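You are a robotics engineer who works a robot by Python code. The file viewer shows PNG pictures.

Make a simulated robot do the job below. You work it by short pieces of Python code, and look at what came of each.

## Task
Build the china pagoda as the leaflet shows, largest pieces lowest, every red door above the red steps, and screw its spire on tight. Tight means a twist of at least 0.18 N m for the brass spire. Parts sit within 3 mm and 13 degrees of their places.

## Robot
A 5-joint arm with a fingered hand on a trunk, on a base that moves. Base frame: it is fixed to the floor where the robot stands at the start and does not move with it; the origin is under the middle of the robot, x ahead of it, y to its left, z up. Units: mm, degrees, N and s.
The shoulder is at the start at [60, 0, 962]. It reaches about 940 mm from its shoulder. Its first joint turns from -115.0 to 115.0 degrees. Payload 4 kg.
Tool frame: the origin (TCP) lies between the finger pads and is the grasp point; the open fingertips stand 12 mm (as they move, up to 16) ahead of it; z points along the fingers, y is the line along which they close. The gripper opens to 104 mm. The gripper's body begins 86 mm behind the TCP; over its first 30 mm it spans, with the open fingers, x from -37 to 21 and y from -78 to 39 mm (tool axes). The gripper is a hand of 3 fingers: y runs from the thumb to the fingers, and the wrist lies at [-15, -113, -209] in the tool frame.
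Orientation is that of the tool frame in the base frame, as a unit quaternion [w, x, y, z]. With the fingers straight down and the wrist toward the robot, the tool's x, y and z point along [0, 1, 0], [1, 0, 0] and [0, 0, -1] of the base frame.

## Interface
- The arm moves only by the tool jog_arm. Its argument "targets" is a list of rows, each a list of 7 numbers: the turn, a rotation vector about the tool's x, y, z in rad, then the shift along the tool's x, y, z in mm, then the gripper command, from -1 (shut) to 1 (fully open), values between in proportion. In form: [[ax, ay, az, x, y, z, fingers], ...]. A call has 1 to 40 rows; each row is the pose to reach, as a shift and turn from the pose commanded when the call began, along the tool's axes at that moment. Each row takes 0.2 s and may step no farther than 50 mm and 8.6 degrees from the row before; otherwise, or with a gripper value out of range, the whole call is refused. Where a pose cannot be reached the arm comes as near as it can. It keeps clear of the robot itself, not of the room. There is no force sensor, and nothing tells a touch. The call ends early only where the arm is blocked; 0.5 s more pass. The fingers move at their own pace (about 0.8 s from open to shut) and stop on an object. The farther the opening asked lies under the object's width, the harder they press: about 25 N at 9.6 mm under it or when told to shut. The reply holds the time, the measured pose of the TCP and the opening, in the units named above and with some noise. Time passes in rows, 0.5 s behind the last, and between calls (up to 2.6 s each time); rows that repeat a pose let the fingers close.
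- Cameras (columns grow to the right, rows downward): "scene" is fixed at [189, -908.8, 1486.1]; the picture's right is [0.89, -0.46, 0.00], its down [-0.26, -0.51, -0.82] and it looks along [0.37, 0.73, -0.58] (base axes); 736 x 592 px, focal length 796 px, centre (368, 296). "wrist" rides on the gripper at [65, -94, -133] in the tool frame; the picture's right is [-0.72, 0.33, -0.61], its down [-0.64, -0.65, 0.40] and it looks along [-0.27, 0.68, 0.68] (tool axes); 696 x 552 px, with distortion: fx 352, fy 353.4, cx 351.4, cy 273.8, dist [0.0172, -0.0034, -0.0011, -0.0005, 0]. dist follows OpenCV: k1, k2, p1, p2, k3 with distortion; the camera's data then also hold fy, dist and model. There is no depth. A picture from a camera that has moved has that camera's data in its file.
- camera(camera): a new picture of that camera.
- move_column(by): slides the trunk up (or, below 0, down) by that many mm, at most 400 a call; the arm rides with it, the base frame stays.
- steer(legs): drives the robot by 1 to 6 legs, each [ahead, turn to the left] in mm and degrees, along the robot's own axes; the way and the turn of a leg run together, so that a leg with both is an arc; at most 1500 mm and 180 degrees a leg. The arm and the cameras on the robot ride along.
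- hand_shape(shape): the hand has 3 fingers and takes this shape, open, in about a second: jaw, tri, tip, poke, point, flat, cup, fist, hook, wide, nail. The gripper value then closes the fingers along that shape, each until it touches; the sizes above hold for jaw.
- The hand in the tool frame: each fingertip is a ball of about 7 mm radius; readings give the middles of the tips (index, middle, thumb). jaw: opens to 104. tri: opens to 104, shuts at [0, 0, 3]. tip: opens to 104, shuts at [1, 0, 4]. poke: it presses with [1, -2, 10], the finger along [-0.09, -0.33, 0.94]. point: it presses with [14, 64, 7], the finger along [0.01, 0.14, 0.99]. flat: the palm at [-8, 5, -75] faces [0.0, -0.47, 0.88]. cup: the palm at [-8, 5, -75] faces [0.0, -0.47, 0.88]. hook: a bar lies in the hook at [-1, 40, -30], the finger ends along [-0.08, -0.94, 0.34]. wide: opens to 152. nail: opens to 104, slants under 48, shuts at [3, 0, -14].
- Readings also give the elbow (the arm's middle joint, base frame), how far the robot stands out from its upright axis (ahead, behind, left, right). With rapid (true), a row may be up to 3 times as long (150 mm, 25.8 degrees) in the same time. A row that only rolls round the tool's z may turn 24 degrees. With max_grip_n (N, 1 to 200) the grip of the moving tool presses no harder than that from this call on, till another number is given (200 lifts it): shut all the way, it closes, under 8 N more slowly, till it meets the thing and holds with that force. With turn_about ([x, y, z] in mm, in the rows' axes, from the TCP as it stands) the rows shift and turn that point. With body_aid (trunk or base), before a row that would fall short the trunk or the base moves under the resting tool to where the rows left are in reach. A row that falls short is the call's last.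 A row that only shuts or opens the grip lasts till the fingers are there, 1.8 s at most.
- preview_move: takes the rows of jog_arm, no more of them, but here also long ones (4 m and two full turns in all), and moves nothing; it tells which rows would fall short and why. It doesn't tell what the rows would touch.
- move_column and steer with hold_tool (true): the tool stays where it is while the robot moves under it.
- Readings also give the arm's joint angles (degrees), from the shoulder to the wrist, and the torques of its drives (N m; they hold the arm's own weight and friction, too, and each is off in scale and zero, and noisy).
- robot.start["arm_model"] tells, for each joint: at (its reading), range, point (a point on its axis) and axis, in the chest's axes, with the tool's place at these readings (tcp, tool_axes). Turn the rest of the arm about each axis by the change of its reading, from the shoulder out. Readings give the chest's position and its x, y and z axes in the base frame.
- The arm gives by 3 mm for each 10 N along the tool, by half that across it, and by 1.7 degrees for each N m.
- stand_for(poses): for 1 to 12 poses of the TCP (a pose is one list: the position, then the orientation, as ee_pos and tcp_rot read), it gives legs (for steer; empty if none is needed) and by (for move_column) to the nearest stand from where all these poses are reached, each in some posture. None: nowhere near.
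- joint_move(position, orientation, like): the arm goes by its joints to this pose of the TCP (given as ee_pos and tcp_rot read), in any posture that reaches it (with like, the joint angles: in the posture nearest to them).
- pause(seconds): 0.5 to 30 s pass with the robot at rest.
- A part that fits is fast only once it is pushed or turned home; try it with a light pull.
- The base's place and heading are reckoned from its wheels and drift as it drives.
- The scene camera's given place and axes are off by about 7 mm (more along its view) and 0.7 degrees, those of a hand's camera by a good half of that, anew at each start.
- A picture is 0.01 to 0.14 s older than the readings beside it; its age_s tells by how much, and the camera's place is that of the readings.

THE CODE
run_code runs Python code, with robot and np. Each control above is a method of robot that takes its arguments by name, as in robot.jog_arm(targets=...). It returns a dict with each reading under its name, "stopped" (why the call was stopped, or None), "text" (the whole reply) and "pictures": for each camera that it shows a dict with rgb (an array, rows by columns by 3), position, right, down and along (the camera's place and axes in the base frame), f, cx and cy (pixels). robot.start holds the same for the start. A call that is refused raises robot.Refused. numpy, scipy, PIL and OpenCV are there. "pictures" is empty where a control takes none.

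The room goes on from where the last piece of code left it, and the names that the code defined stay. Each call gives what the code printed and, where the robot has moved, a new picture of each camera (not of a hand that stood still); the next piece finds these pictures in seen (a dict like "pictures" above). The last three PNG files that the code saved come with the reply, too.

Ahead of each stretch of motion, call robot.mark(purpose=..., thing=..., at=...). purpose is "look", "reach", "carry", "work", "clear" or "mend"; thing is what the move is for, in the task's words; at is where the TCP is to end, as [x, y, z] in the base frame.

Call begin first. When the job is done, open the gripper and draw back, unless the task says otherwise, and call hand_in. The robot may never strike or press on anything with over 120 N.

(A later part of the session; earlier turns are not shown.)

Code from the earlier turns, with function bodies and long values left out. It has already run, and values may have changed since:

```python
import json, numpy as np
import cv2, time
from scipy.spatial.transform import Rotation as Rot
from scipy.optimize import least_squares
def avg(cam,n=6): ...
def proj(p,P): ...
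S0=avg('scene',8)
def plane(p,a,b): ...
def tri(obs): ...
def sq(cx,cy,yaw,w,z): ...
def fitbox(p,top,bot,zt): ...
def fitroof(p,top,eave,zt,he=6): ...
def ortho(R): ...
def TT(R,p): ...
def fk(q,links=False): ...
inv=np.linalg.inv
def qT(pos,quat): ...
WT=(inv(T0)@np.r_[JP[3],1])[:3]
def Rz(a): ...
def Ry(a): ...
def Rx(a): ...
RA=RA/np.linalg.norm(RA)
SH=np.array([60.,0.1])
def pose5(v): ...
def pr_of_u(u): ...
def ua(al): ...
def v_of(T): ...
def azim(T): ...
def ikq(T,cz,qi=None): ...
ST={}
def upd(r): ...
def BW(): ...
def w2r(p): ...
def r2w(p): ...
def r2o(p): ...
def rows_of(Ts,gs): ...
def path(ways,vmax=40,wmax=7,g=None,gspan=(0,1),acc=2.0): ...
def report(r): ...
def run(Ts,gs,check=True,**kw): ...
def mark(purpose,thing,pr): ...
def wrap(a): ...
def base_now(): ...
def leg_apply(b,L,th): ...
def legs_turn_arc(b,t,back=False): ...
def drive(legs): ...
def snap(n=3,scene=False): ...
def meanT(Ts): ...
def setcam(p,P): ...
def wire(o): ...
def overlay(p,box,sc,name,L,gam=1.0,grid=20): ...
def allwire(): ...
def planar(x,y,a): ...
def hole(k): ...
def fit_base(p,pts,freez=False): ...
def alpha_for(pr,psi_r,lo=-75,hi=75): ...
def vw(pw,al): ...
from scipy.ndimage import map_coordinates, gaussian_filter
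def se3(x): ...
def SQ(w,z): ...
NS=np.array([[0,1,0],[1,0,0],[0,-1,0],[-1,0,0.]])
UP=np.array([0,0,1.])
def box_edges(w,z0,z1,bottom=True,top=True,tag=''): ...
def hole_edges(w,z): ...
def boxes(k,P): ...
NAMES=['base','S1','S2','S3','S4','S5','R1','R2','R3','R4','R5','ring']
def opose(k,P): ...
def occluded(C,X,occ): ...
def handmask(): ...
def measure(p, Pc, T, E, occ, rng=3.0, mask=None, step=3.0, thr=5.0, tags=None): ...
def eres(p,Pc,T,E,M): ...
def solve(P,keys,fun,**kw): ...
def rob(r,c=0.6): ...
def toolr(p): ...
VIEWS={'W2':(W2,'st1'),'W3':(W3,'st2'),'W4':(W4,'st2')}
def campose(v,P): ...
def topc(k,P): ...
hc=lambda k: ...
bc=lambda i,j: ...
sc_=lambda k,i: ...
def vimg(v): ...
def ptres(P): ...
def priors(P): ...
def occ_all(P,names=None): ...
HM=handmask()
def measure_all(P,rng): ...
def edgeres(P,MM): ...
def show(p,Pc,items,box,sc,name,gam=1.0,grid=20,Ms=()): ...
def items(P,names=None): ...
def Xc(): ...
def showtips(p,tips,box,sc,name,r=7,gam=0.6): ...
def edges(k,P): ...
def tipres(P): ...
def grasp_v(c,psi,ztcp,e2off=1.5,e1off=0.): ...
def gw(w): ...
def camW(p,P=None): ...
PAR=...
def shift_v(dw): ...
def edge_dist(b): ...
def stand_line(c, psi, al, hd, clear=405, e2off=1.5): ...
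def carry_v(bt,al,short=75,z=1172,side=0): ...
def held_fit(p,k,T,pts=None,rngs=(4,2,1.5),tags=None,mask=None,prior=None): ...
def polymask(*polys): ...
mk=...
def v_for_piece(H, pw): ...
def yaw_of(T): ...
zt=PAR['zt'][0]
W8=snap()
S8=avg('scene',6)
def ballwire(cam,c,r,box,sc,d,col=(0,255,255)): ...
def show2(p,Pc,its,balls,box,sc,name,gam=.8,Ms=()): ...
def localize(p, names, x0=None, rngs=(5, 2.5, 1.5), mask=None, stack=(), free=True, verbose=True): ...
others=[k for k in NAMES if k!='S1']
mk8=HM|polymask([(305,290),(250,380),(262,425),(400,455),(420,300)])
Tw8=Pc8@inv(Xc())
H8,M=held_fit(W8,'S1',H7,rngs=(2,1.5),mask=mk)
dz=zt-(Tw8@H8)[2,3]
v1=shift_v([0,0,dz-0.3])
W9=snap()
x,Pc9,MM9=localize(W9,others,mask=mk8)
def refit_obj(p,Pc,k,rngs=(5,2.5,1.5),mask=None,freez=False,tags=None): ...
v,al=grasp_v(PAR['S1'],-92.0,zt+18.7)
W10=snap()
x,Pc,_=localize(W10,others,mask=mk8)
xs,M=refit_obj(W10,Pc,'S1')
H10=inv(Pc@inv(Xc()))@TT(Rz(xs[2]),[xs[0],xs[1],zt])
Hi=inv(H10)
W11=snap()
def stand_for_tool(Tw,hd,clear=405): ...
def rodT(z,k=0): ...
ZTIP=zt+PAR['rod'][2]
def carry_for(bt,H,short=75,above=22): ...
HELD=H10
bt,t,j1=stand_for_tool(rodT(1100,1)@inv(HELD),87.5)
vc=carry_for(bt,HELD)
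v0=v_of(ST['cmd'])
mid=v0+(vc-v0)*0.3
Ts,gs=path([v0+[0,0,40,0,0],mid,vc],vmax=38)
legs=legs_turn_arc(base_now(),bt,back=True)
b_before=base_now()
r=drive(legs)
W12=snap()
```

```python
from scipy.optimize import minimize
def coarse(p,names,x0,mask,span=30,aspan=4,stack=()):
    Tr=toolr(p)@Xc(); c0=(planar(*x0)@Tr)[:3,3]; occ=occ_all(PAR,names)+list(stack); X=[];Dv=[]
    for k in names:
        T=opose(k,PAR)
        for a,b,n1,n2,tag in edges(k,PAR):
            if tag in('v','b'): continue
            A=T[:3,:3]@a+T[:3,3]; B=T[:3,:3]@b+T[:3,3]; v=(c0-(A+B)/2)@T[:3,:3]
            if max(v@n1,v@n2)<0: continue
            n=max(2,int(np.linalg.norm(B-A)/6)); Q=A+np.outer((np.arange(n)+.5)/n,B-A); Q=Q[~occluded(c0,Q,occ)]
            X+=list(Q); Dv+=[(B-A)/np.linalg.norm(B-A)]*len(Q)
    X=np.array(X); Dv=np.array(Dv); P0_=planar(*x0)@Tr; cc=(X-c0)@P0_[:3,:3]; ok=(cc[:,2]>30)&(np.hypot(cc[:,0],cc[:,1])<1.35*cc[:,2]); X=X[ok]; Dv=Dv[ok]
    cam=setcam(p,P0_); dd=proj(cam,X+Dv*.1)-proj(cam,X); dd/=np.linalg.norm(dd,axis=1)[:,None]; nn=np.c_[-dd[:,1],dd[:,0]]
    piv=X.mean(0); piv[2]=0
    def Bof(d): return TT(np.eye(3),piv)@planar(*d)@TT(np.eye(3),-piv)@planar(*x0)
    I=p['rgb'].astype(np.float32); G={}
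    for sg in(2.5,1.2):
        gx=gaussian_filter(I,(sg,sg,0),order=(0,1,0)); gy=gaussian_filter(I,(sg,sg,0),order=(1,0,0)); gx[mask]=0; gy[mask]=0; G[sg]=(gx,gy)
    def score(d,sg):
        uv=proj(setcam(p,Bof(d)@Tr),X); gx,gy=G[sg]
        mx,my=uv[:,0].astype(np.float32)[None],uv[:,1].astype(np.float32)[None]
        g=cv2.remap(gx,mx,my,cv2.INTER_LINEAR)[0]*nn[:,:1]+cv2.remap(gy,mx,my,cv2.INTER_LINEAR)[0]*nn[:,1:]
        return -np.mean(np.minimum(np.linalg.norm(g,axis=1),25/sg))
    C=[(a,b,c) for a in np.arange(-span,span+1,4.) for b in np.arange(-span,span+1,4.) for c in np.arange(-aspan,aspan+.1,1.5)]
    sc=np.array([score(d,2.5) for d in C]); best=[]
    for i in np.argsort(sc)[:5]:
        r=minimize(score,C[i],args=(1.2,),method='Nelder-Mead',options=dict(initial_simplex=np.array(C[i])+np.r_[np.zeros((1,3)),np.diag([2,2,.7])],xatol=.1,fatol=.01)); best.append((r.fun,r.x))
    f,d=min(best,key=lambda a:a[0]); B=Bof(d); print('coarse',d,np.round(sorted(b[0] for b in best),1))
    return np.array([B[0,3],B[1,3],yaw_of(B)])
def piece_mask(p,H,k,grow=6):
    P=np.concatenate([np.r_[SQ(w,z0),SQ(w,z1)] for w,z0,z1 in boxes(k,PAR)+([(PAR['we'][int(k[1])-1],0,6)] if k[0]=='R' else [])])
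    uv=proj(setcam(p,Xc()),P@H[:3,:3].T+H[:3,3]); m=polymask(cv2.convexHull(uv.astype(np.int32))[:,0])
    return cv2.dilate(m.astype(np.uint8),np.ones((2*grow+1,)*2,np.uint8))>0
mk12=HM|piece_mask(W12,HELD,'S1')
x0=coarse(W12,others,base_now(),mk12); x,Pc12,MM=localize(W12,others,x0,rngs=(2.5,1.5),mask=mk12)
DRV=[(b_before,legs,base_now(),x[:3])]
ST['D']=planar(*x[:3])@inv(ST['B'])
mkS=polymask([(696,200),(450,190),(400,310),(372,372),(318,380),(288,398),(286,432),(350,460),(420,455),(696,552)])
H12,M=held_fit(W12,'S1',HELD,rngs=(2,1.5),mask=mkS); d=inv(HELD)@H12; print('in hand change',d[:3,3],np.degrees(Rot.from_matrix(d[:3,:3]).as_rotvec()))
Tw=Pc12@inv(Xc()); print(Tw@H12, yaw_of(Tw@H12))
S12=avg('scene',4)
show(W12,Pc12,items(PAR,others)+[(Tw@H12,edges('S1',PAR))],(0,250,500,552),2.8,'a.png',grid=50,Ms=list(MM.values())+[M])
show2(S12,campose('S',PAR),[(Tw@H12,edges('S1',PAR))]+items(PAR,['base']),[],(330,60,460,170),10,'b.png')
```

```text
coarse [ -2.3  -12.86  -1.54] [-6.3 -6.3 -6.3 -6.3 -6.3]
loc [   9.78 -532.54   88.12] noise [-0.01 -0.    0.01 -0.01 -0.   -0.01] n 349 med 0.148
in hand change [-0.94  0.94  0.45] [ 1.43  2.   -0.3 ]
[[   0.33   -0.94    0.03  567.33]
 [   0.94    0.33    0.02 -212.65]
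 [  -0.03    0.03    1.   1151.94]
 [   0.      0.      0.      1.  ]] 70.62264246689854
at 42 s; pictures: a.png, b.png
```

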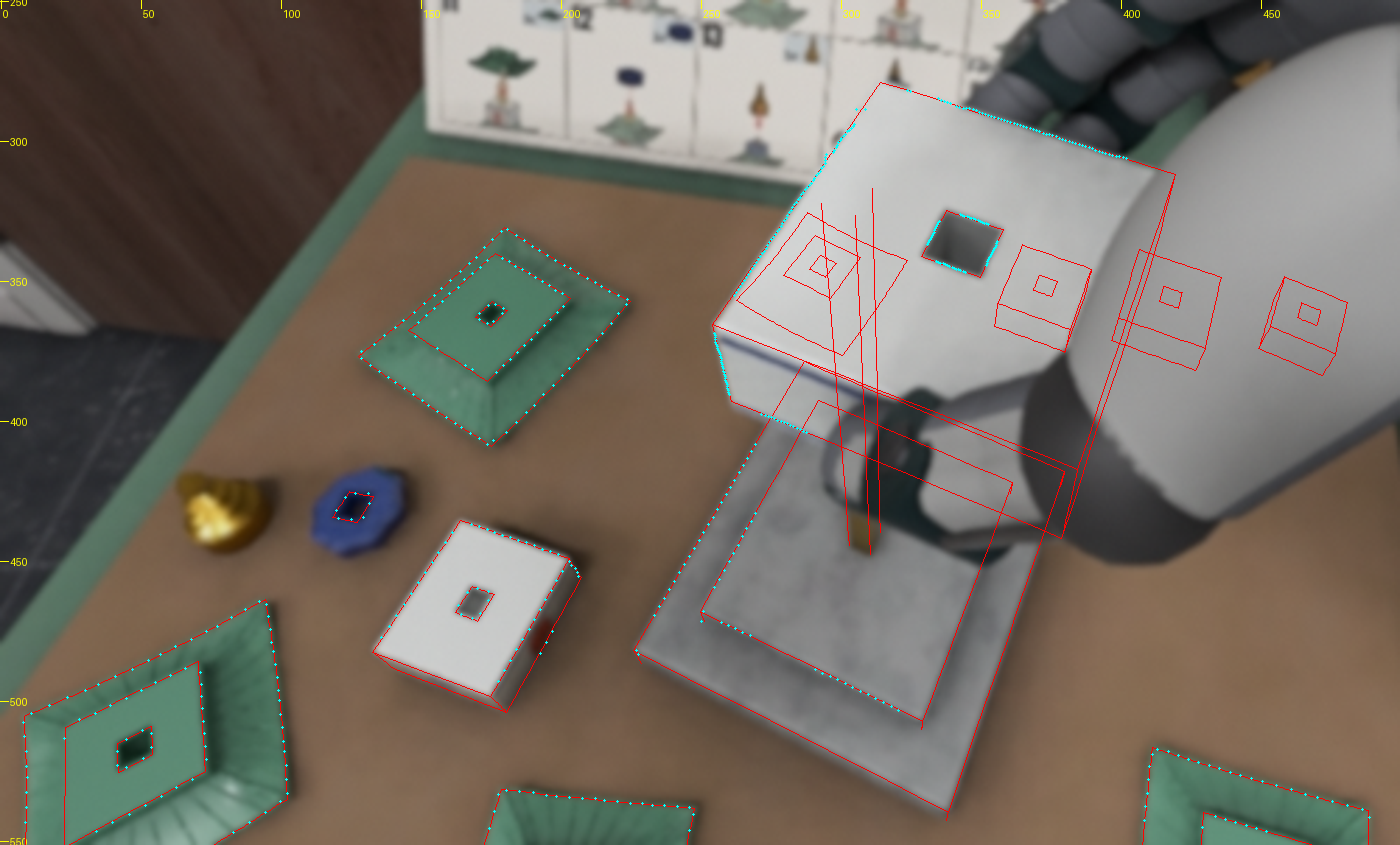

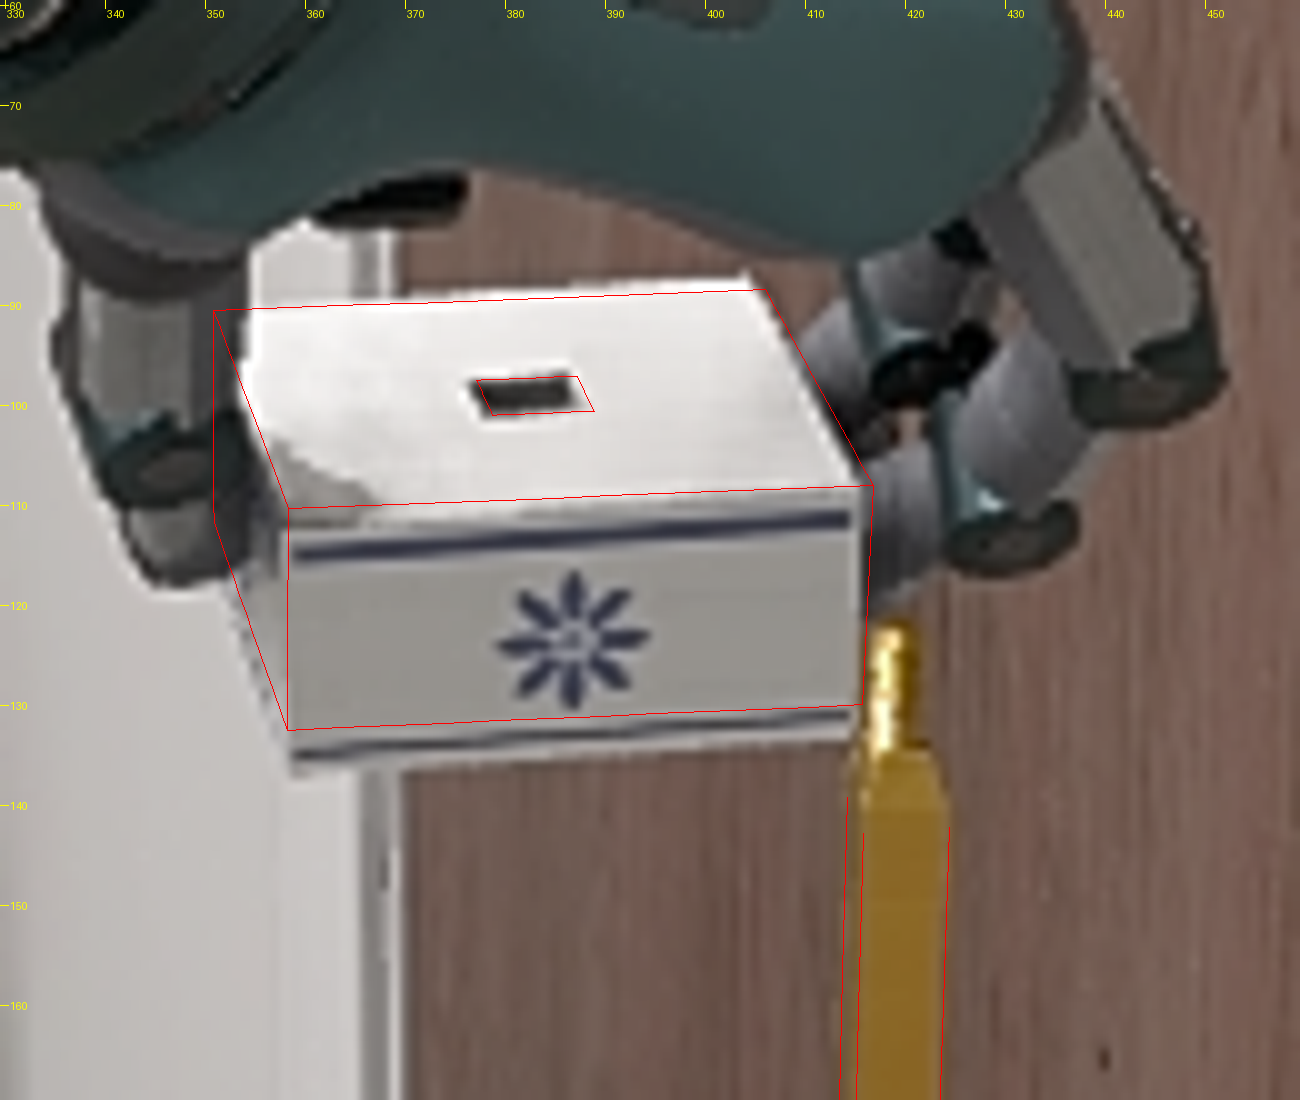

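```python
PAR['sm']=np.array([0.8,2.0,3.6])   # chamfer, lower stripe height, upper stripe depth
def storey_edges(w,h,P):
    c,z1,z2=P['sm']; E=hole_edges(P['hw'][0],h); s2=np.sqrt(.5)
    for i in range(4):
        n=NS[i]; t=NS[(i+1)%4]; a=w/2-c
        L=lambda r,z:(n*r-t*a+UP*z,n*r+t*a+UP*z)
        E+=[(*L(a,h),UP,(UP+n)*s2,'s'),(*L(w/2,h-c),n,(UP+n)*s2,'s'),(*L(w/2,c),n,(n-UP)*s2,'sb'),(*L(a,0),-UP,(n-UP)*s2,'sb'),(*L(w/2,z1),n,n,'l1'),(*L(w/2,h-z2),n,n,'l')]
        for sg in(1,-1): E.append((n*w/2+sg*t*a+UP*4,n*w/2+sg*t*a+UP*(h-4),n,(n+sg*t)*s2,'s'))
    return E
edges_old=edges
def edges(k,P):
    if k[0]=='S': return storey_edges(P['ws'][int(k[1])-1],P['hs'][0],P)
    return edges_old(k,P)
def measure(p,Pc,T,E,occ,rng=3.,mask=None,step=3.,thr=5.,tags=None):
    if 'sm' not in p: p['sm']=gaussian_filter(p['rgb'].astype(np.float32),(0.5,0.5,0))
    cam=setcam(p,Pc); C=Pc[:3,3]; out=[]; H,Wd=p['rgb'].shape[:2]; scene=p['f']>500
    for ie,(a,b,n1,n2,tag) in enumerate(E):
        if tags and tag not in tags: continue
        A=T[:3,:3]@a+T[:3,3]; B=T[:3,:3]@b+T[:3,3]; v=C-(A+B)/2; dist=np.linalg.norm(v); v/=dist
        d1,d2=v@T[:3,:3]@n1,v@T[:3,:3]@n2; pxmm=p['f']/dist
        if tag in('s','sb'):
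            if d1*d2>0: continue
            if tag=='sb' and (not scene or pxmm*max(d1,d2)<.8): continue
        else:
            if max(d1,d2)<0.12: continue
            if tag in('v','rv') and min(d1,d2)>-0.02 : continue
            if tag=='t' and 0<d2<0.15: continue
            if tag[0]=='l' and pxmm*d1<(.45 if scene else .8): continue
            if tag=='l1' and not scene: continue
        n=int(min(200,max(2,np.linalg.norm(B-A)*pxmm/step)))
        ts=np.linspace(.25,.75,n) if tag=='h' else np.linspace(.08,.92,n); X=A+np.outer(ts,B-A); cc=(X-C)@Pc[:3,:3]
        ok=(cc[:,2]>20)&(np.hypot(cc[:,0],cc[:,1])<1.35*cc[:,2])&~occluded(C,X,occ)
        if tag=='l1': ok&=np.abs(ts-.5)>.16
        if not ok.any(): continue
        X=X[ok]; ts=ts[ok]; uv=proj(cam,X); dd=proj(cam,X+(B-A)*1e-3)-uv; dd/=np.linalg.norm(dd,axis=1)[:,None]; nn=np.c_[-dd[:,1],dd[:,0]]
        ok=(uv[:,0]>5)&(uv[:,0]<Wd-5)&(uv[:,1]>5)&(uv[:,1]<H-5); uv,nn,ts=uv[ok],nn[ok],ts[ok]
        if mask is not None: ok=~mask[uv[:,1].astype(int),uv[:,0].astype(int)]; uv,nn,ts=uv[ok],nn[ok],ts[ok]
        if not len(ts): continue
        m_=4 if tag[0]!='l' else (10 if scene else 16); ss=np.arange(-rng-m_/8,rng+m_/8+.01,.25); sg=ss[m_//2:-m_//2]
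        pts=uv[:,None]+ss[None,:,None]*nn[:,None]; II=np.stack([map_coordinates(p['sm'][...,c],[pts[...,1],pts[...,0]],order=1) for c in range(3)],-1)
        if tag[0]=='l': Lm=II[...,:2].mean(-1); GG=(Lm[:,m_:]+Lm[:,:-m_])/2-Lm[:,m_//2:-m_//2]
        else: GG=np.linalg.norm(II[:,4:]-II[:,:-4],axis=2)
        for t,u,m,g in zip(ts,uv,nn,GG):
            i=np.argmax(g*np.exp(-.5*(sg/(1.3*rng))**2))
            while 0<i<len(g)-1 and max(g[i-1],g[i+1])>g[i]: i+=1 if g[i+1]>g[i-1] else -1
            if i in(0,len(g)-1) or g[i]<thr: continue
            lo,hi=max(0,i-4),min(len(g),i+5); wt=np.clip(g[lo:hi]-.7*g[i],0,None); s_=(wt@sg[lo:hi])/wt.sum()
            out.append((ie,t,*(u+s_*m),*m))
    return np.array(out).reshape(-1,6)
def boxes(k,P):
    if k=='base': b=P['bd']; return [(b[0],0,b[1]),(b[2],b[1],b[3]),(P['rod'][0]+1,b[3],P['rod'][2])]
    if k=='ring': return [(26,0,P['rg'][0])]
    i=int(k[1])-1
    if k[0]=='S': return [(P['ws'][i]-1,.5,P['hs'][0]-.5)]
    return [(P['wr'][i],0,P['hr'][0]),(P['wr'][i]+14,0,7),(P['we'][i]-4,0,2)]
# full adjustment: the storey lay in two places and was seen in the air twice
PAR['ws']=PAR['ws']+1.0; PAR['hs']=np.array([26.]); PAR['S1']=np.array([499.63,-171.45,-1.32]); PAR['S1b']=np.array([498.8,-177,-4.]); PAR['st3']=x[:3].copy()
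def tv(T): return np.r_[T[:3,3],np.degrees(Rot.from_matrix(T[:3,:3]).as_rotvec())]
PAR['air12']=tv(TT(np.eye(3),[-.8,0.3,-.8])@Tw@H12); PAR['air8']=tv(Tw8@H8)
VIEWS.update(W8=(W8,'st2'),W9=(W9,'st2'),W12=(W12,'st3'))
for v in('W8','W9','W12'): PAR['n'+v]=np.zeros(6)
def smask(*polys):
    m=np.zeros((592,736),np.uint8)
    for q in polys: cv2.fillPoly(m,[np.array(q,np.int32)],1)
    return m>0
# observations: (view, picture, object, pose function, mask)
OBS=[]
for v in ['S','W2','W3','W4','W5','W8','W9','W12']:
    for k in NAMES:
        if k=='S1' and v in('W8','W9','W12'): continue
        OBS.append((v,vimg(v),k,(lambda P,k=k:opose(k,P)),None if v=='S' else mk8 if v in('W8','W9') else mk12 if v=='W12' else HM))
OBS+=[('W9',W9,'S1',lambda P:opose('S1b',P),HM),('W8',W8,'S1',lambda P:se3(P['air8']),mk),('W12',W12,'S1',lambda P:se3(P['air12']),mkS),
 ('S',S12,'S1',lambda P:se3(P['air12']),smask([(330,60),(356,60),(357,120),(330,120)],[(354,70),(370,70),(370,93),(354,93)],[(415,118),(425,118),(425,140),(415,140)])),('S',S8,'S1',lambda P:se3(P['air8']),smask([(255,295),(318,310),(337,340),(335,370),(300,368),(255,340)]))]
def meas_obs(P,rng):
    out=[]; occ0=occ_all(P)
    for v,p,k,pf,mask in OBS:
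        occ=[o for o,n in zip(occ0,NAMES) if not(n=='S1' and (v in('W8','W9','W12') or p is S8 or p is S12))]+[(pf(P),boxes(k,P))]
        if p is S8 or p is S12: occ=[(pf(P),boxes(k,P))]
        out.append(measure(p,campose(v,P),pf(P),edges(k,P),occ,rng=rng if v!='S' else min(rng,1.5),mask=mask,step=4 if k!='S1' else 2))
    return out
def obs_res(P,MS):
    EE={k:edges(k,P) for k in NAMES}; CP={v:campose(v,P) for v in ['S']+list(VIEWS)}
    return np.concatenate([eres(p,CP[v],pf(P),EE[k],M) for (v,p,k,pf,mask),M in zip(OBS,MS) if len(M)])
keys=['sc','he','zt','bd','rod','rg','hr','hs','ws','sm','wr','we','hw','st1','st2','st3','S1b','air8','air12']+NAMES+['n'+v for v in VIEWS]
t0=time.time()
for rng in(2,1.5):
    MS=meas_obs(PAR,rng); P0=dict(PAR)
    PAR,r=solve(PAR,keys,lambda P:np.r_[rob(obs_res(P,MS))/.8,ptres(P)/1.5,tipres(P)/.8,priors(P),np.concatenate([(P[k]-P0[k])/(5 if k!='sm' else 1) for k in keys if k[0]!='n' and k not in('sc','he')])],max_nfev=5)
    e=obs_res(PAR,MS); print(len(e),np.median(np.abs(e)),time.time()-t0)
for k in keys: print(k,PAR[k])
cov=np.linalg.inv(r.jac.T@r.jac); sd=np.sqrt(np.diag(cov)); print({k:sd[a:b].round(2) for k,a,b in zip(keys,r.n,r.n[1:]) if k in('he','zt','air12','sc')})
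A=se3(PAR['air12']); print(A,yaw_of(A))
show2(S12,campose('S',PAR),[(A,edges('S1',PAR))]+items(PAR,['base']),[],(330,60,460,170),10,'b.png',Ms=[MS[-2]])
show(W12,campose('W12',PAR),[(A,edges('S1',PAR))],(230,250,440,460),6,'a.png',Ms=[MS[-3]])
```

```text
4988 0.15844523642465366 39.9529013633728
5082 0.15588720563534078 75.37749528884888
sc [ 0.97 -6.66 15.12 -0.16 -0.07  0.66]
he [-1.8   1.21  3.49  0.21  0.06 -0.22]
zt [832.69]
bd [139.76  18.24  99.66  30.37]
rod [  9.78 275.2  295.25]
rg [15.32]
hr [19.08  2.14  3.68]
hs [26.11]
ws [58.37 52.22 46.24 40.33 34.35]
sm [0.26 1.94 3.15]
wr [53.73 48.31 41.71 35.49 29.93]
we [91.97 86.23 80.01 74.16 67.66]
hw [10.4]
st1 [ 39.52 287.61  59.62]
st2 [ 39.2  287.36  53.64]
st3 [   7.86 -533.7    88.13]
S1b [ 498.05 -178.11   -4.25]
air8 [ 498.32 -176.86  845.05    1.05    0.2    -4.98]
air12 [ 566.31 -213.14 1150.69    0.5     0.5    71.5 ]
base [ 630.39 -183.2   -19.65]
S1 [ 498.83 -172.59   -1.37]
S2 [599.98 -27.23 -14.24]
S3 [ 767.36 -331.02  -17.69]
S4 [ 768.97 -262.97  -18.3 ]
S5 [ 762.75 -405.34  -22.83]
R1 [734.61  20.91 -26.64]
R2 [ 517.43 -341.5   -10.94]
R3 [547.26  77.52 -55.89]
R4 [504.33 -90.55  -2.01]
R5 [ 776.29 -141.57  -24.74]
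ring [638.64  44.32  -3.64]
nW2 [ 0.03 -0.   -0.14 -0.04 -0.   -0.01]
nW3 [0.13 0.01 0.14 0.01 0.07 0.04]
nW4 [ 0.36  0.24 -0.1  -0.01 -0.07 -0.04]
nW5 [-0.51 -0.26  0.42  0.05 -0.04 -0.02]
nW8 [ 0.23  0.11 -0.69 -0.02  0.07  0.05]
nW9 [-0.15  0.05  0.3   0.05 -0.04  0.01]
nW12 [-0.05 -0.    0.05 -0.08 -0.01 -0.06]
{'sc': array([2.51, 1.26, 1.72, 0.04, 0.14, 0.1 ]), 'he': array([0.37, 0.28, 1.35, 0.04, 0.09, 0.09]), 'zt': array([1.21]), 'air12': array([1.19, 1.24, 1.24, 0.26, 0.27, 0.32])}
[[   0.32   -0.95    0.01  566.31]
 [   0.95    0.32   -0.   -213.14]
 [  -0.      0.01    1.   1150.69]
 [   0.      0.      0.      1.  ]] 71.50463482918157
at 42 s; pictures: b.png, a.png
```

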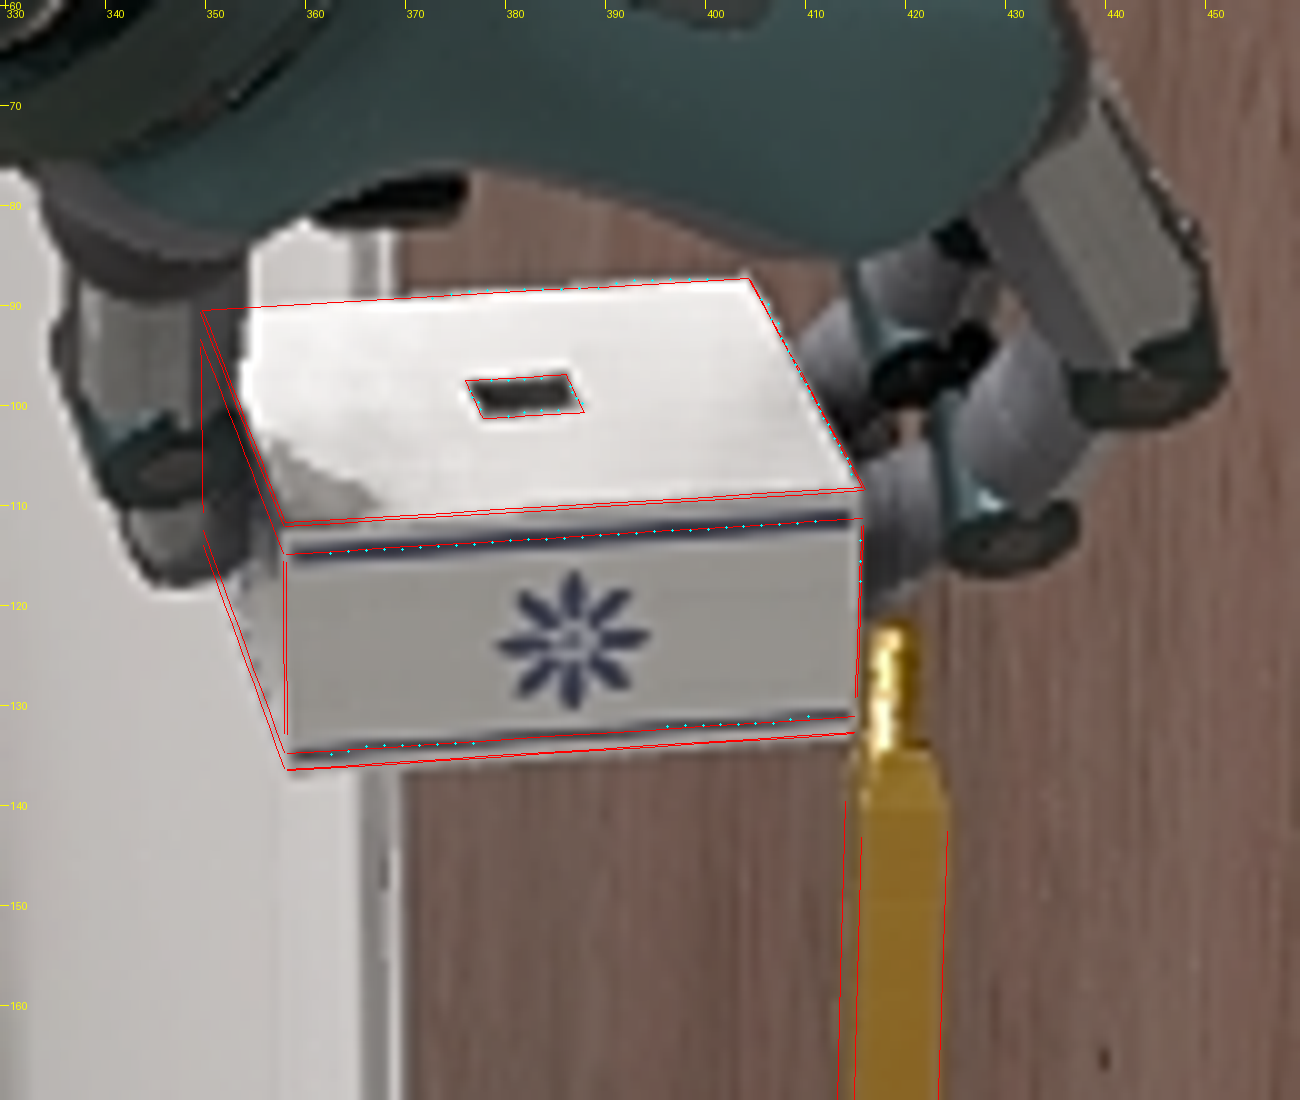

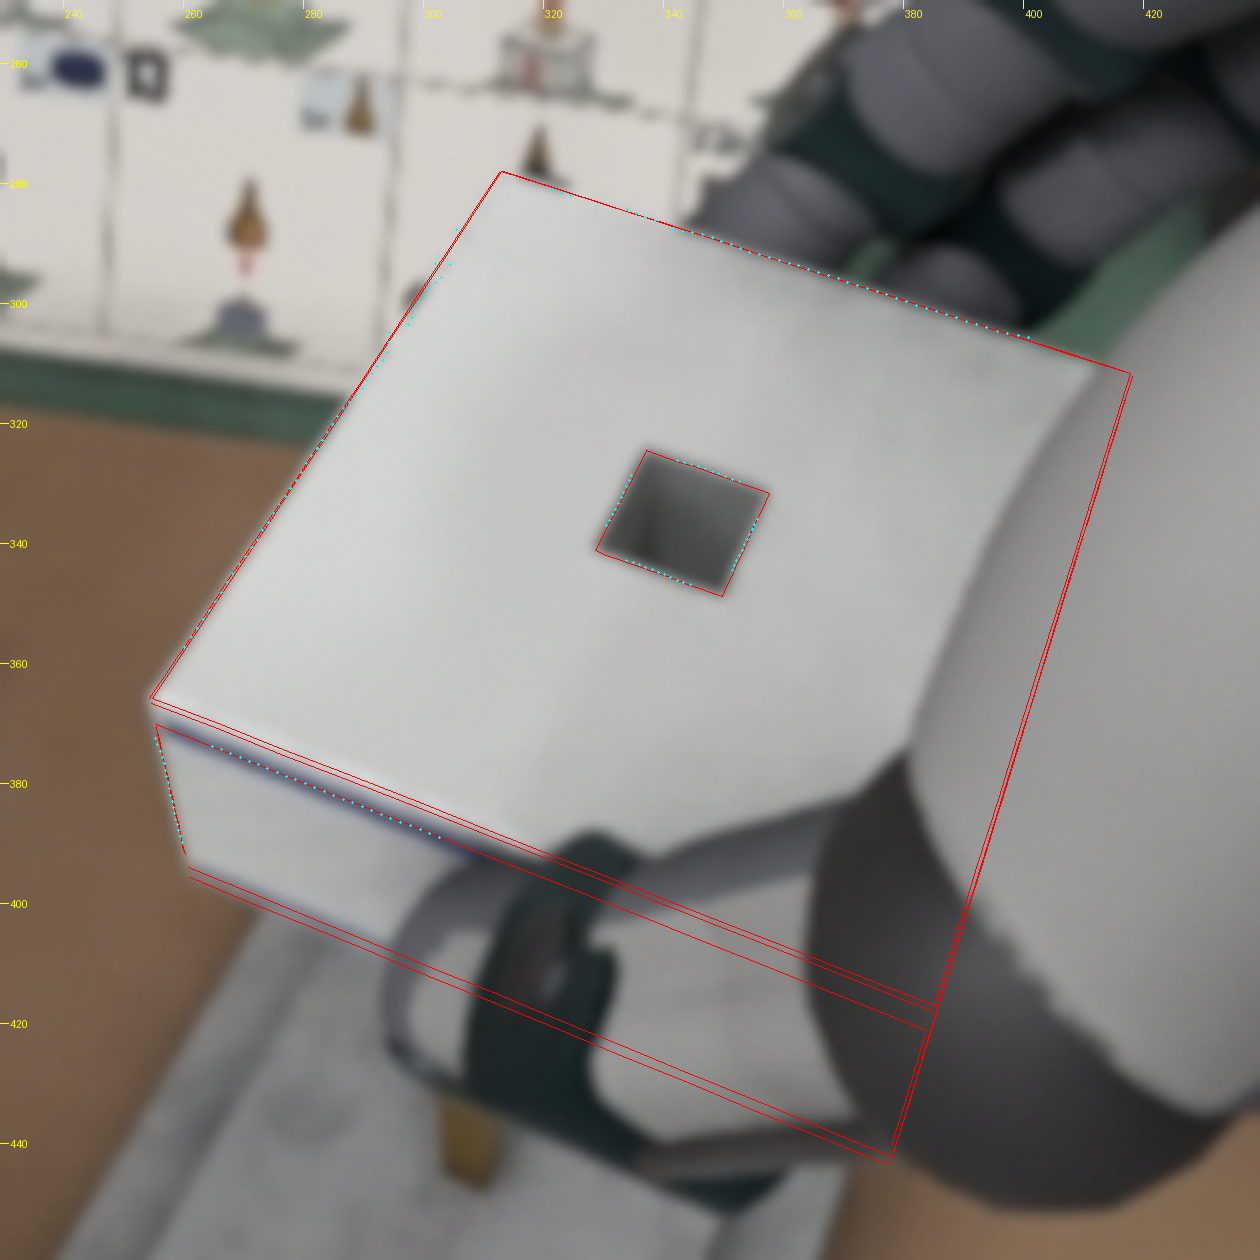

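```python
zt=PAR['zt'][0]; ZTIP=zt+PAR['rod'][2]; PSC=campose('S',PAR); SCAM=setcam(S0,PSC)
ST['D']=planar(*PAR['st3'])@inv(ST['B'])
HELD=inv(campose('W12',PAR)@inv(Xc()))@se3(PAR['air12'])
ON_TABLE=[k for k in NAMES if k!='S1']; STACK=[]
def stack_occ(): return [(T,boxes(k,PAR)) for k,T in STACK]
def fuse(Wp,Sp,k,H0,wmask,smk=None,hsig=(2,2,2,1.5,1.5,1.5),rngs=(3,1.5),x0=None,rod=True,pic=True,sbox=None):
    # robot place, tool and held part from both cameras together
    X=Xc(); Tr=toolr(Wp); E=edges(k,PAR); bx=boxes(k,PAR)
    x=np.r_[base_now() if x0 is None else x0,np.zeros(12)]
    tool=lambda x:planar(*x[:3])@Tr@se3(x[3:9]); held=lambda x:H0@se3(x[9:])
    fixed=[(opose(n,PAR),edges(n,PAR)) for n in ON_TABLE]+[(T,edges(n,PAR)) for n,T in STACK]
    occ=occ_all(PAR,ON_TABLE)+stack_occ(); bm=HM|piece_mask(Wp,H0,k); rodocc=[(opose('base',PAR),boxes('base',PAR)[2:])]
    for rng in rngs:
        Tw=tool(x); A=Tw@held(x)
        FM=[(T,E_,measure(Wp,Tw@X,T,E_,occ,rng=rng,mask=bm)) for T,E_ in fixed]; FM=[f for f in FM if len(f[2])]
        MW=measure(Wp,Tw@X,A,E,[(A,bx)]+rodocc,rng=min(rng,2.5),mask=wmask,step=2)
        MS_=measure(Sp,PSC,A,E,[(A,bx)]+rodocc,rng=min(rng,2.),mask=smk,step=1.5) if Sp is not None else np.zeros((0,6))
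        def f(x):
            Tw=tool(x); A=Tw@held(x); R=[rob(eres(Wp,Tw@X,T,E_,M))/.8 for T,E_,M in FM]
            R+=[rob(eres(Wp,Tw@X,A,E,MW))/.8,x[3:9]/[.4,.4,.4,.1,.1,.1],x[9:]/hsig]
            if len(MS_): R.append(rob(eres(Sp,PSC,A,E,MS_),.4)/.6)
            return np.concatenate(R)
        r=least_squares(f,x); x=r.x
    Tw=tool(x); A=Tw@held(x); b=PAR['base']; up=A[:3,2]
    print('base',x[:3],'n',sum(len(f[2]) for f in FM),len(MW),len(MS_),'dH',x[9:],'| off',A[:2,3]-b[:2],'z',round(A[2,3],2),'tilt',np.degrees(up[:2]),'yaw',round((yaw_of(A)-b[2]+45)%90-45,2))
    if pic:
        show(Wp,Tw@X,fixed+[(A,E)],(150,200,500,552),3.5,'a.png',Ms=[MW]+[f[2] for f in FM])
        if Sp is not None:
            u=proj(SCAM,A[:3,3])[0].astype(int); show(Sp,PSC,[(A,E)]+items(PAR,['base']),sbox or (u[0]-70,max(0,u[1]-70),u[0]+70,max(0,u[1]-70)+120),9,'b.png',Ms=[MS_],grid=10,gam=.8)
    return dict(x=x,Tw=Tw,A=A,H=held(x))
def adopt(F): ST['D']=planar(*F['x'][:3])@inv(ST['B'])
def rel_move(F,dw,level=True):
    # command that moves the held part's bottom centre by dw (world) from where F found it
    H=F['H']; C=ST['cmd']; p=(C@H)[:3,3]+BW()[:3,:3].T@np.array(dw,float)
    u=C[:3,:3].T@UP
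    if level: u=u+(H[:3,2]-F['Tw'][:3,:3].T@UP)*level
    v=np.r_[p,pr_of_u(u)]
    for i in range(6): v[:3]+=p-(pose5(v)@H)[:3,3]
    return v
v=v_for_piece(HELD,[*PAR['base'][:2],ZTIP+7]); print(yaw_of(BW()@pose5(v)@HELD)-90-PAR['base'][2])
Ts,gs=path([v+[0,0,6,0,0],v],vmax=20); Ts.append(Ts[-1]); gs.append(-1); run(Ts,gs)
W13=snap(); S13=avg('scene',3)
F=fuse(W13,S13,'S1',HELD,mkS)
```

```text
1.9286535915003178
t 43.3 stop None tcpW [ 631.06 -179.78 1155.  ] err [5.26 0.61 0.17] [ 0.29 -0.08 -0.34] w 48.8 q [65.9 21.  67.7 40.5 50.6] cz 962.2
base [   7.59 -533.7    88.07] n 275 167 160 dH [ 0.13 -0.15 -0.21 -0.27 -0.12  0.  ] | off [-0.81  5.04] z 1134.48 tilt [-0.39  0.03] yaw 2.32
at 43 s; pictures: scene, wrist, a.png, b.png
```

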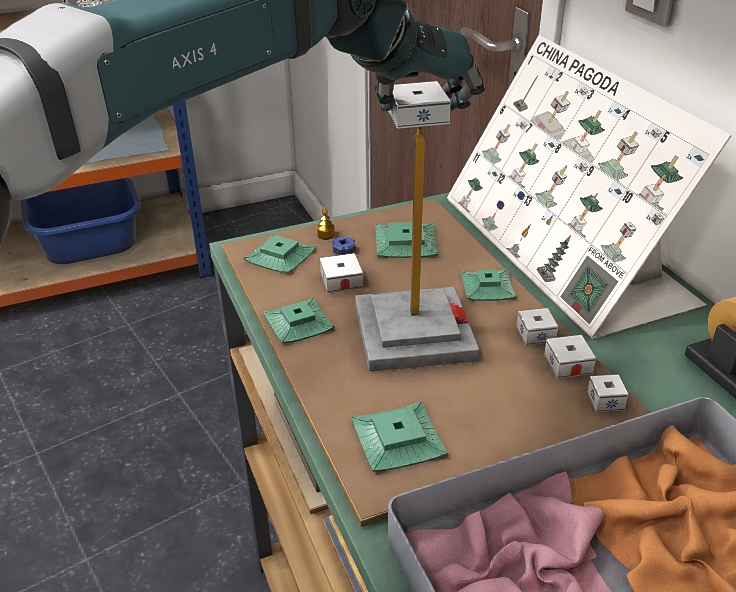

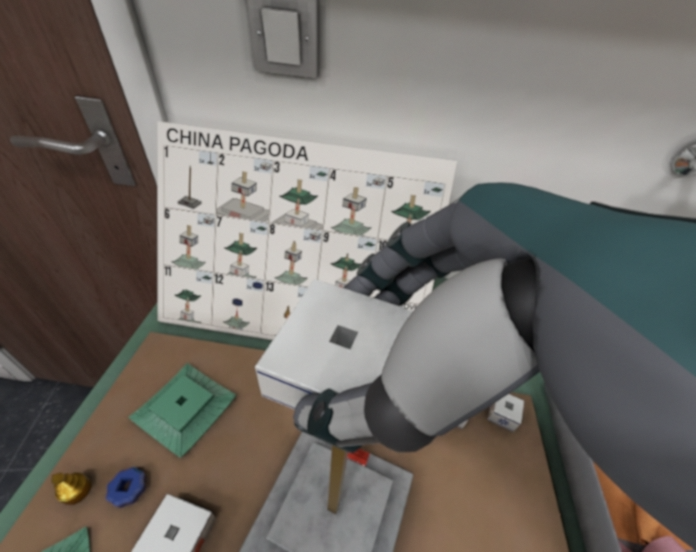

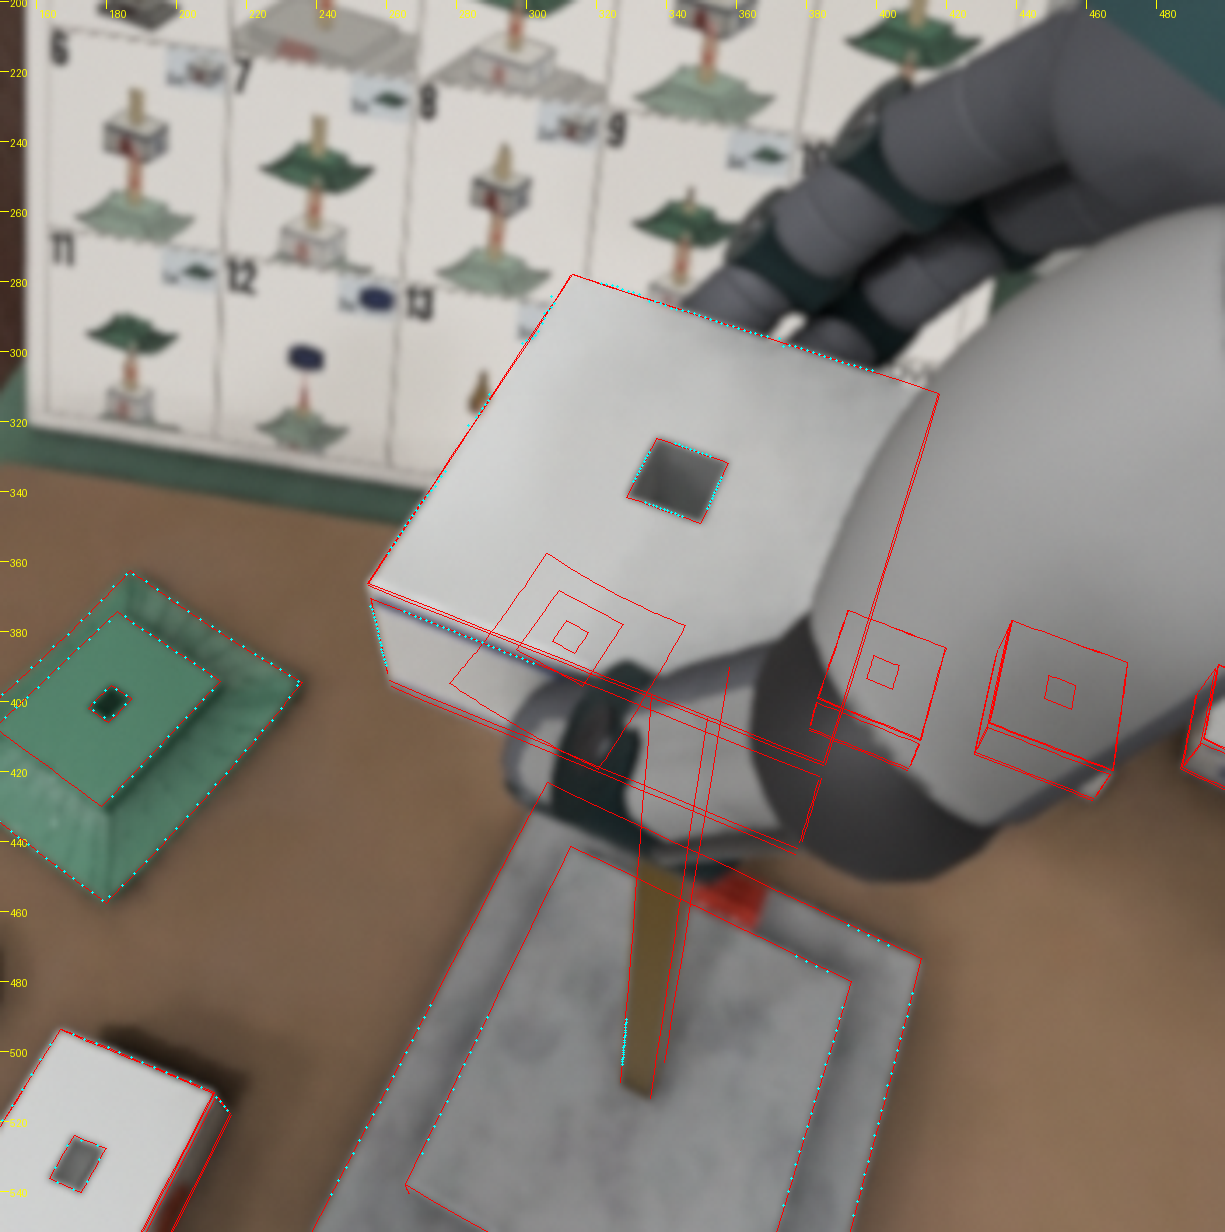

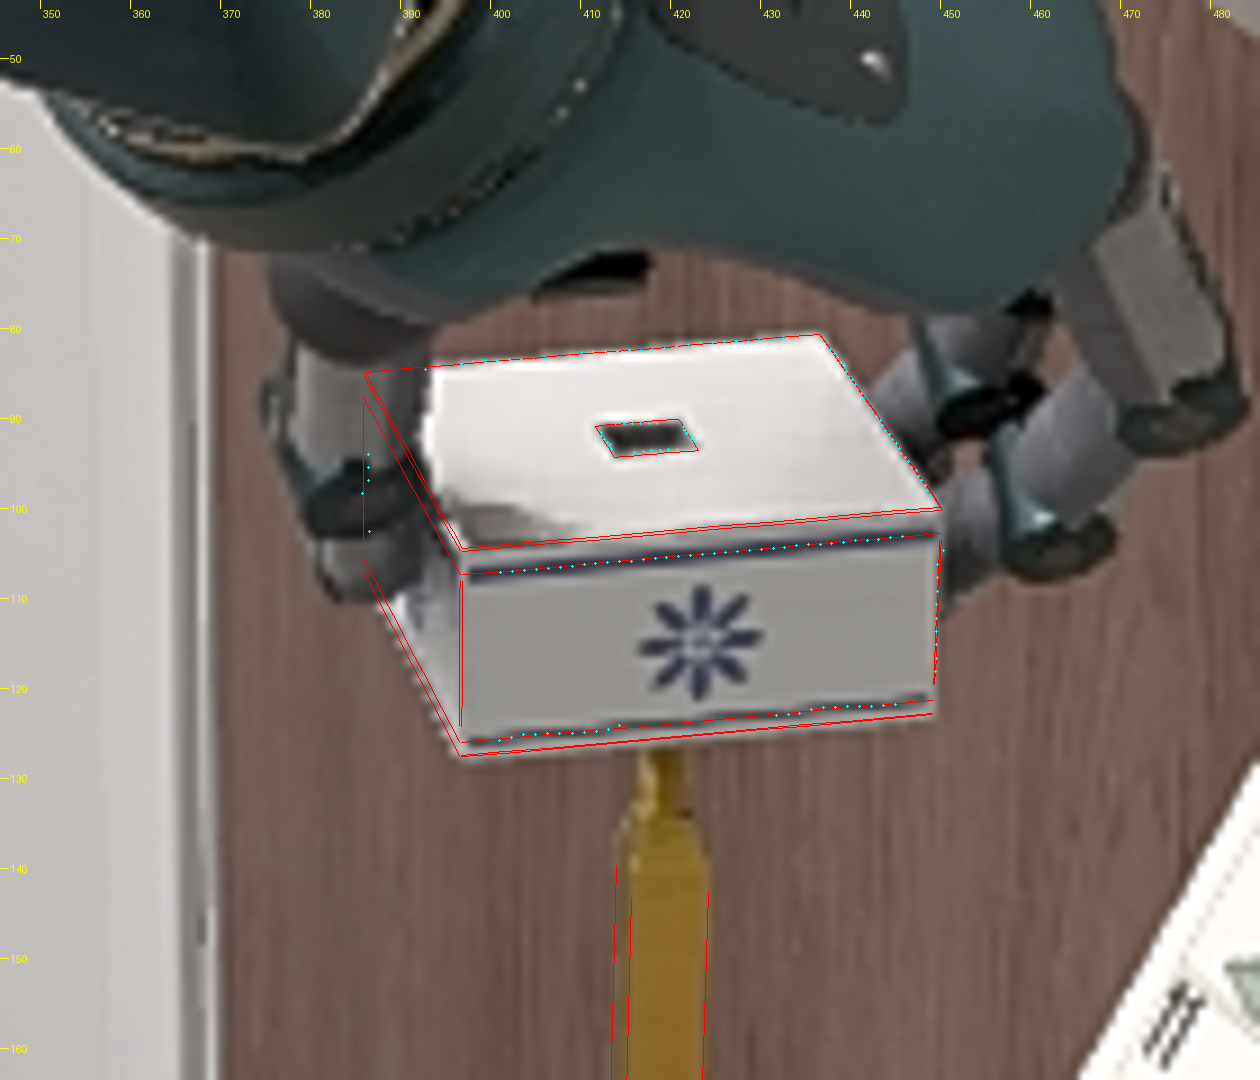

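```python
FK_='fingertips at the last pose, as now bent (base frame)'
def true_cmd():
    tips=np.array(ST['r']['fingertips']); rs=np.random.RandomState(0); A=[];Bv=[]
    for i in range(10):
        d=rs.randn(3); d*=(900 if i<6 else 60)/np.linalg.norm(d)
        pv=robot.preview_move(targets=[[0,0,0,*map(float,d),float(ST['g'])]])
        A+=list(tips+d); Bv+=list(pv[FK_])
    A=np.array(A); Bv=np.array(Bv); a,b=A.mean(0),Bv.mean(0); R=ortho((Bv-b).T@(A-a)); T=TT(R,b-R@a)
    return inv(ST['B'])@T,np.std(A@R.T+T[:3,3]-Bv)
t0=time.time(); C,sd=true_cmd(); print(sd,time.time()-t0)
print('true-tracked',C[:3,3]-ST['cmd'][:3,3],np.degrees(Rot.from_matrix(C[:3,:3]@ST['cmd'][:3,:3].T).as_rotvec()))
Tm=inv(planar(*F['x'][:3]))@F['Tw']
print('measured-true',Tm[:3,3]-C[:3,3],np.degrees(Rot.from_matrix(Tm[:3,:3]@C[:3,:3].T).as_rotvec()))
print('off manifold',np.degrees(Rot.from_matrix(pose5(v_of(C))[:3,:3]@C[:3,:3].T).as_rotvec()))
print(ikq(C,ST['cz']),ST['q'])
```

```text
0.4767188480623484 4.9434380531311035
true-tracked [5.3  0.91 1.15] [ 0.   -0.15  0.29]
measured-true [ 0.21  0.34 -1.41] [-0.1   0.21  0.15]
off manifold [ 0.01 -0.02  0.01]
(array([65.84, 21.  , 67.52, 40.51, 50.87]), np.float64(0.048771637030866774)) [65.9 21.  67.7 40.5 50.6]
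at 43 s; pictures: scene, wrist
```

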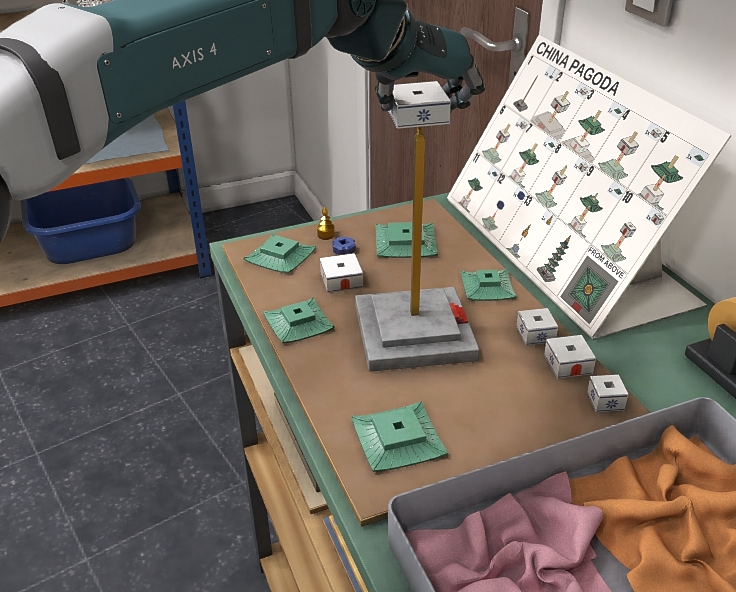

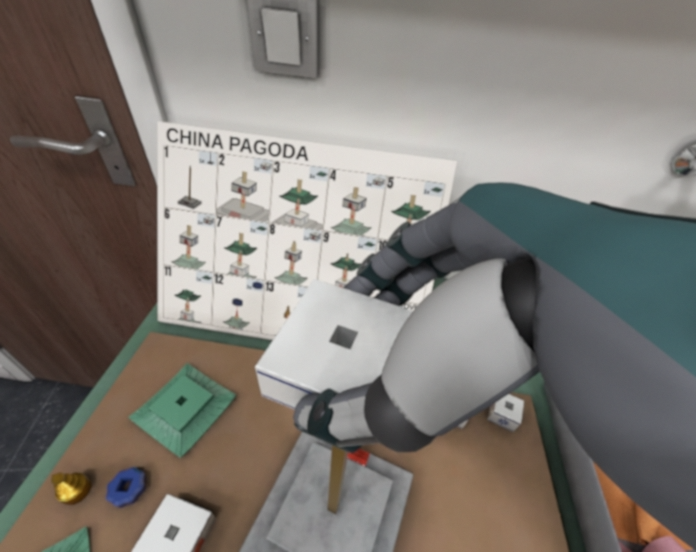

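```python
def sync():
    C,sd=true_cmd(); print('sync',C[:3,3]-ST['cmd'][:3,3],round(sd,2)); ST['cmd']=C
ST['cmd']=C; adopt(F); HELD=F['H']
def centre(F,z): return rel_move(F,np.r_[PAR['base'][:2]-F['A'][:2,3],z-F['A'][2,3]])
v1=centre(F,ZTIP+3); v2=centre(F,ZTIP-11)
Ts,gs=path([v1],vmax=4,acc=1); T2=[pose5(v1+(v2-v1)*f) for f in(.2,.5,.8,1)]; run(Ts+T2,gs+[-1]*4)
W14=snap(); S14=avg('scene',3)
F=fuse(W14,S14,'S1',HELD,mkS)
```

```text
t 45.0 stop None tcpW [ 632.38 -184.61 1136.1 ] err [ 0.35 -0.57 -2.34] [ 0.03 -0.01 -0.04] w 48.8 q [66.3 20.6 70.8 37.9 50.9] cz 962.2
base [   7.79 -534.06   88.08] n 267 164 160 dH [ 0.    0.09  0.1   0.17 -0.02  0.39] | off [ 0.94 -0.03] z 1116.93 tilt [ 0.15 -0.19] yaw 2.05
at 45 s; pictures: scene, wrist, a.png, b.png
```

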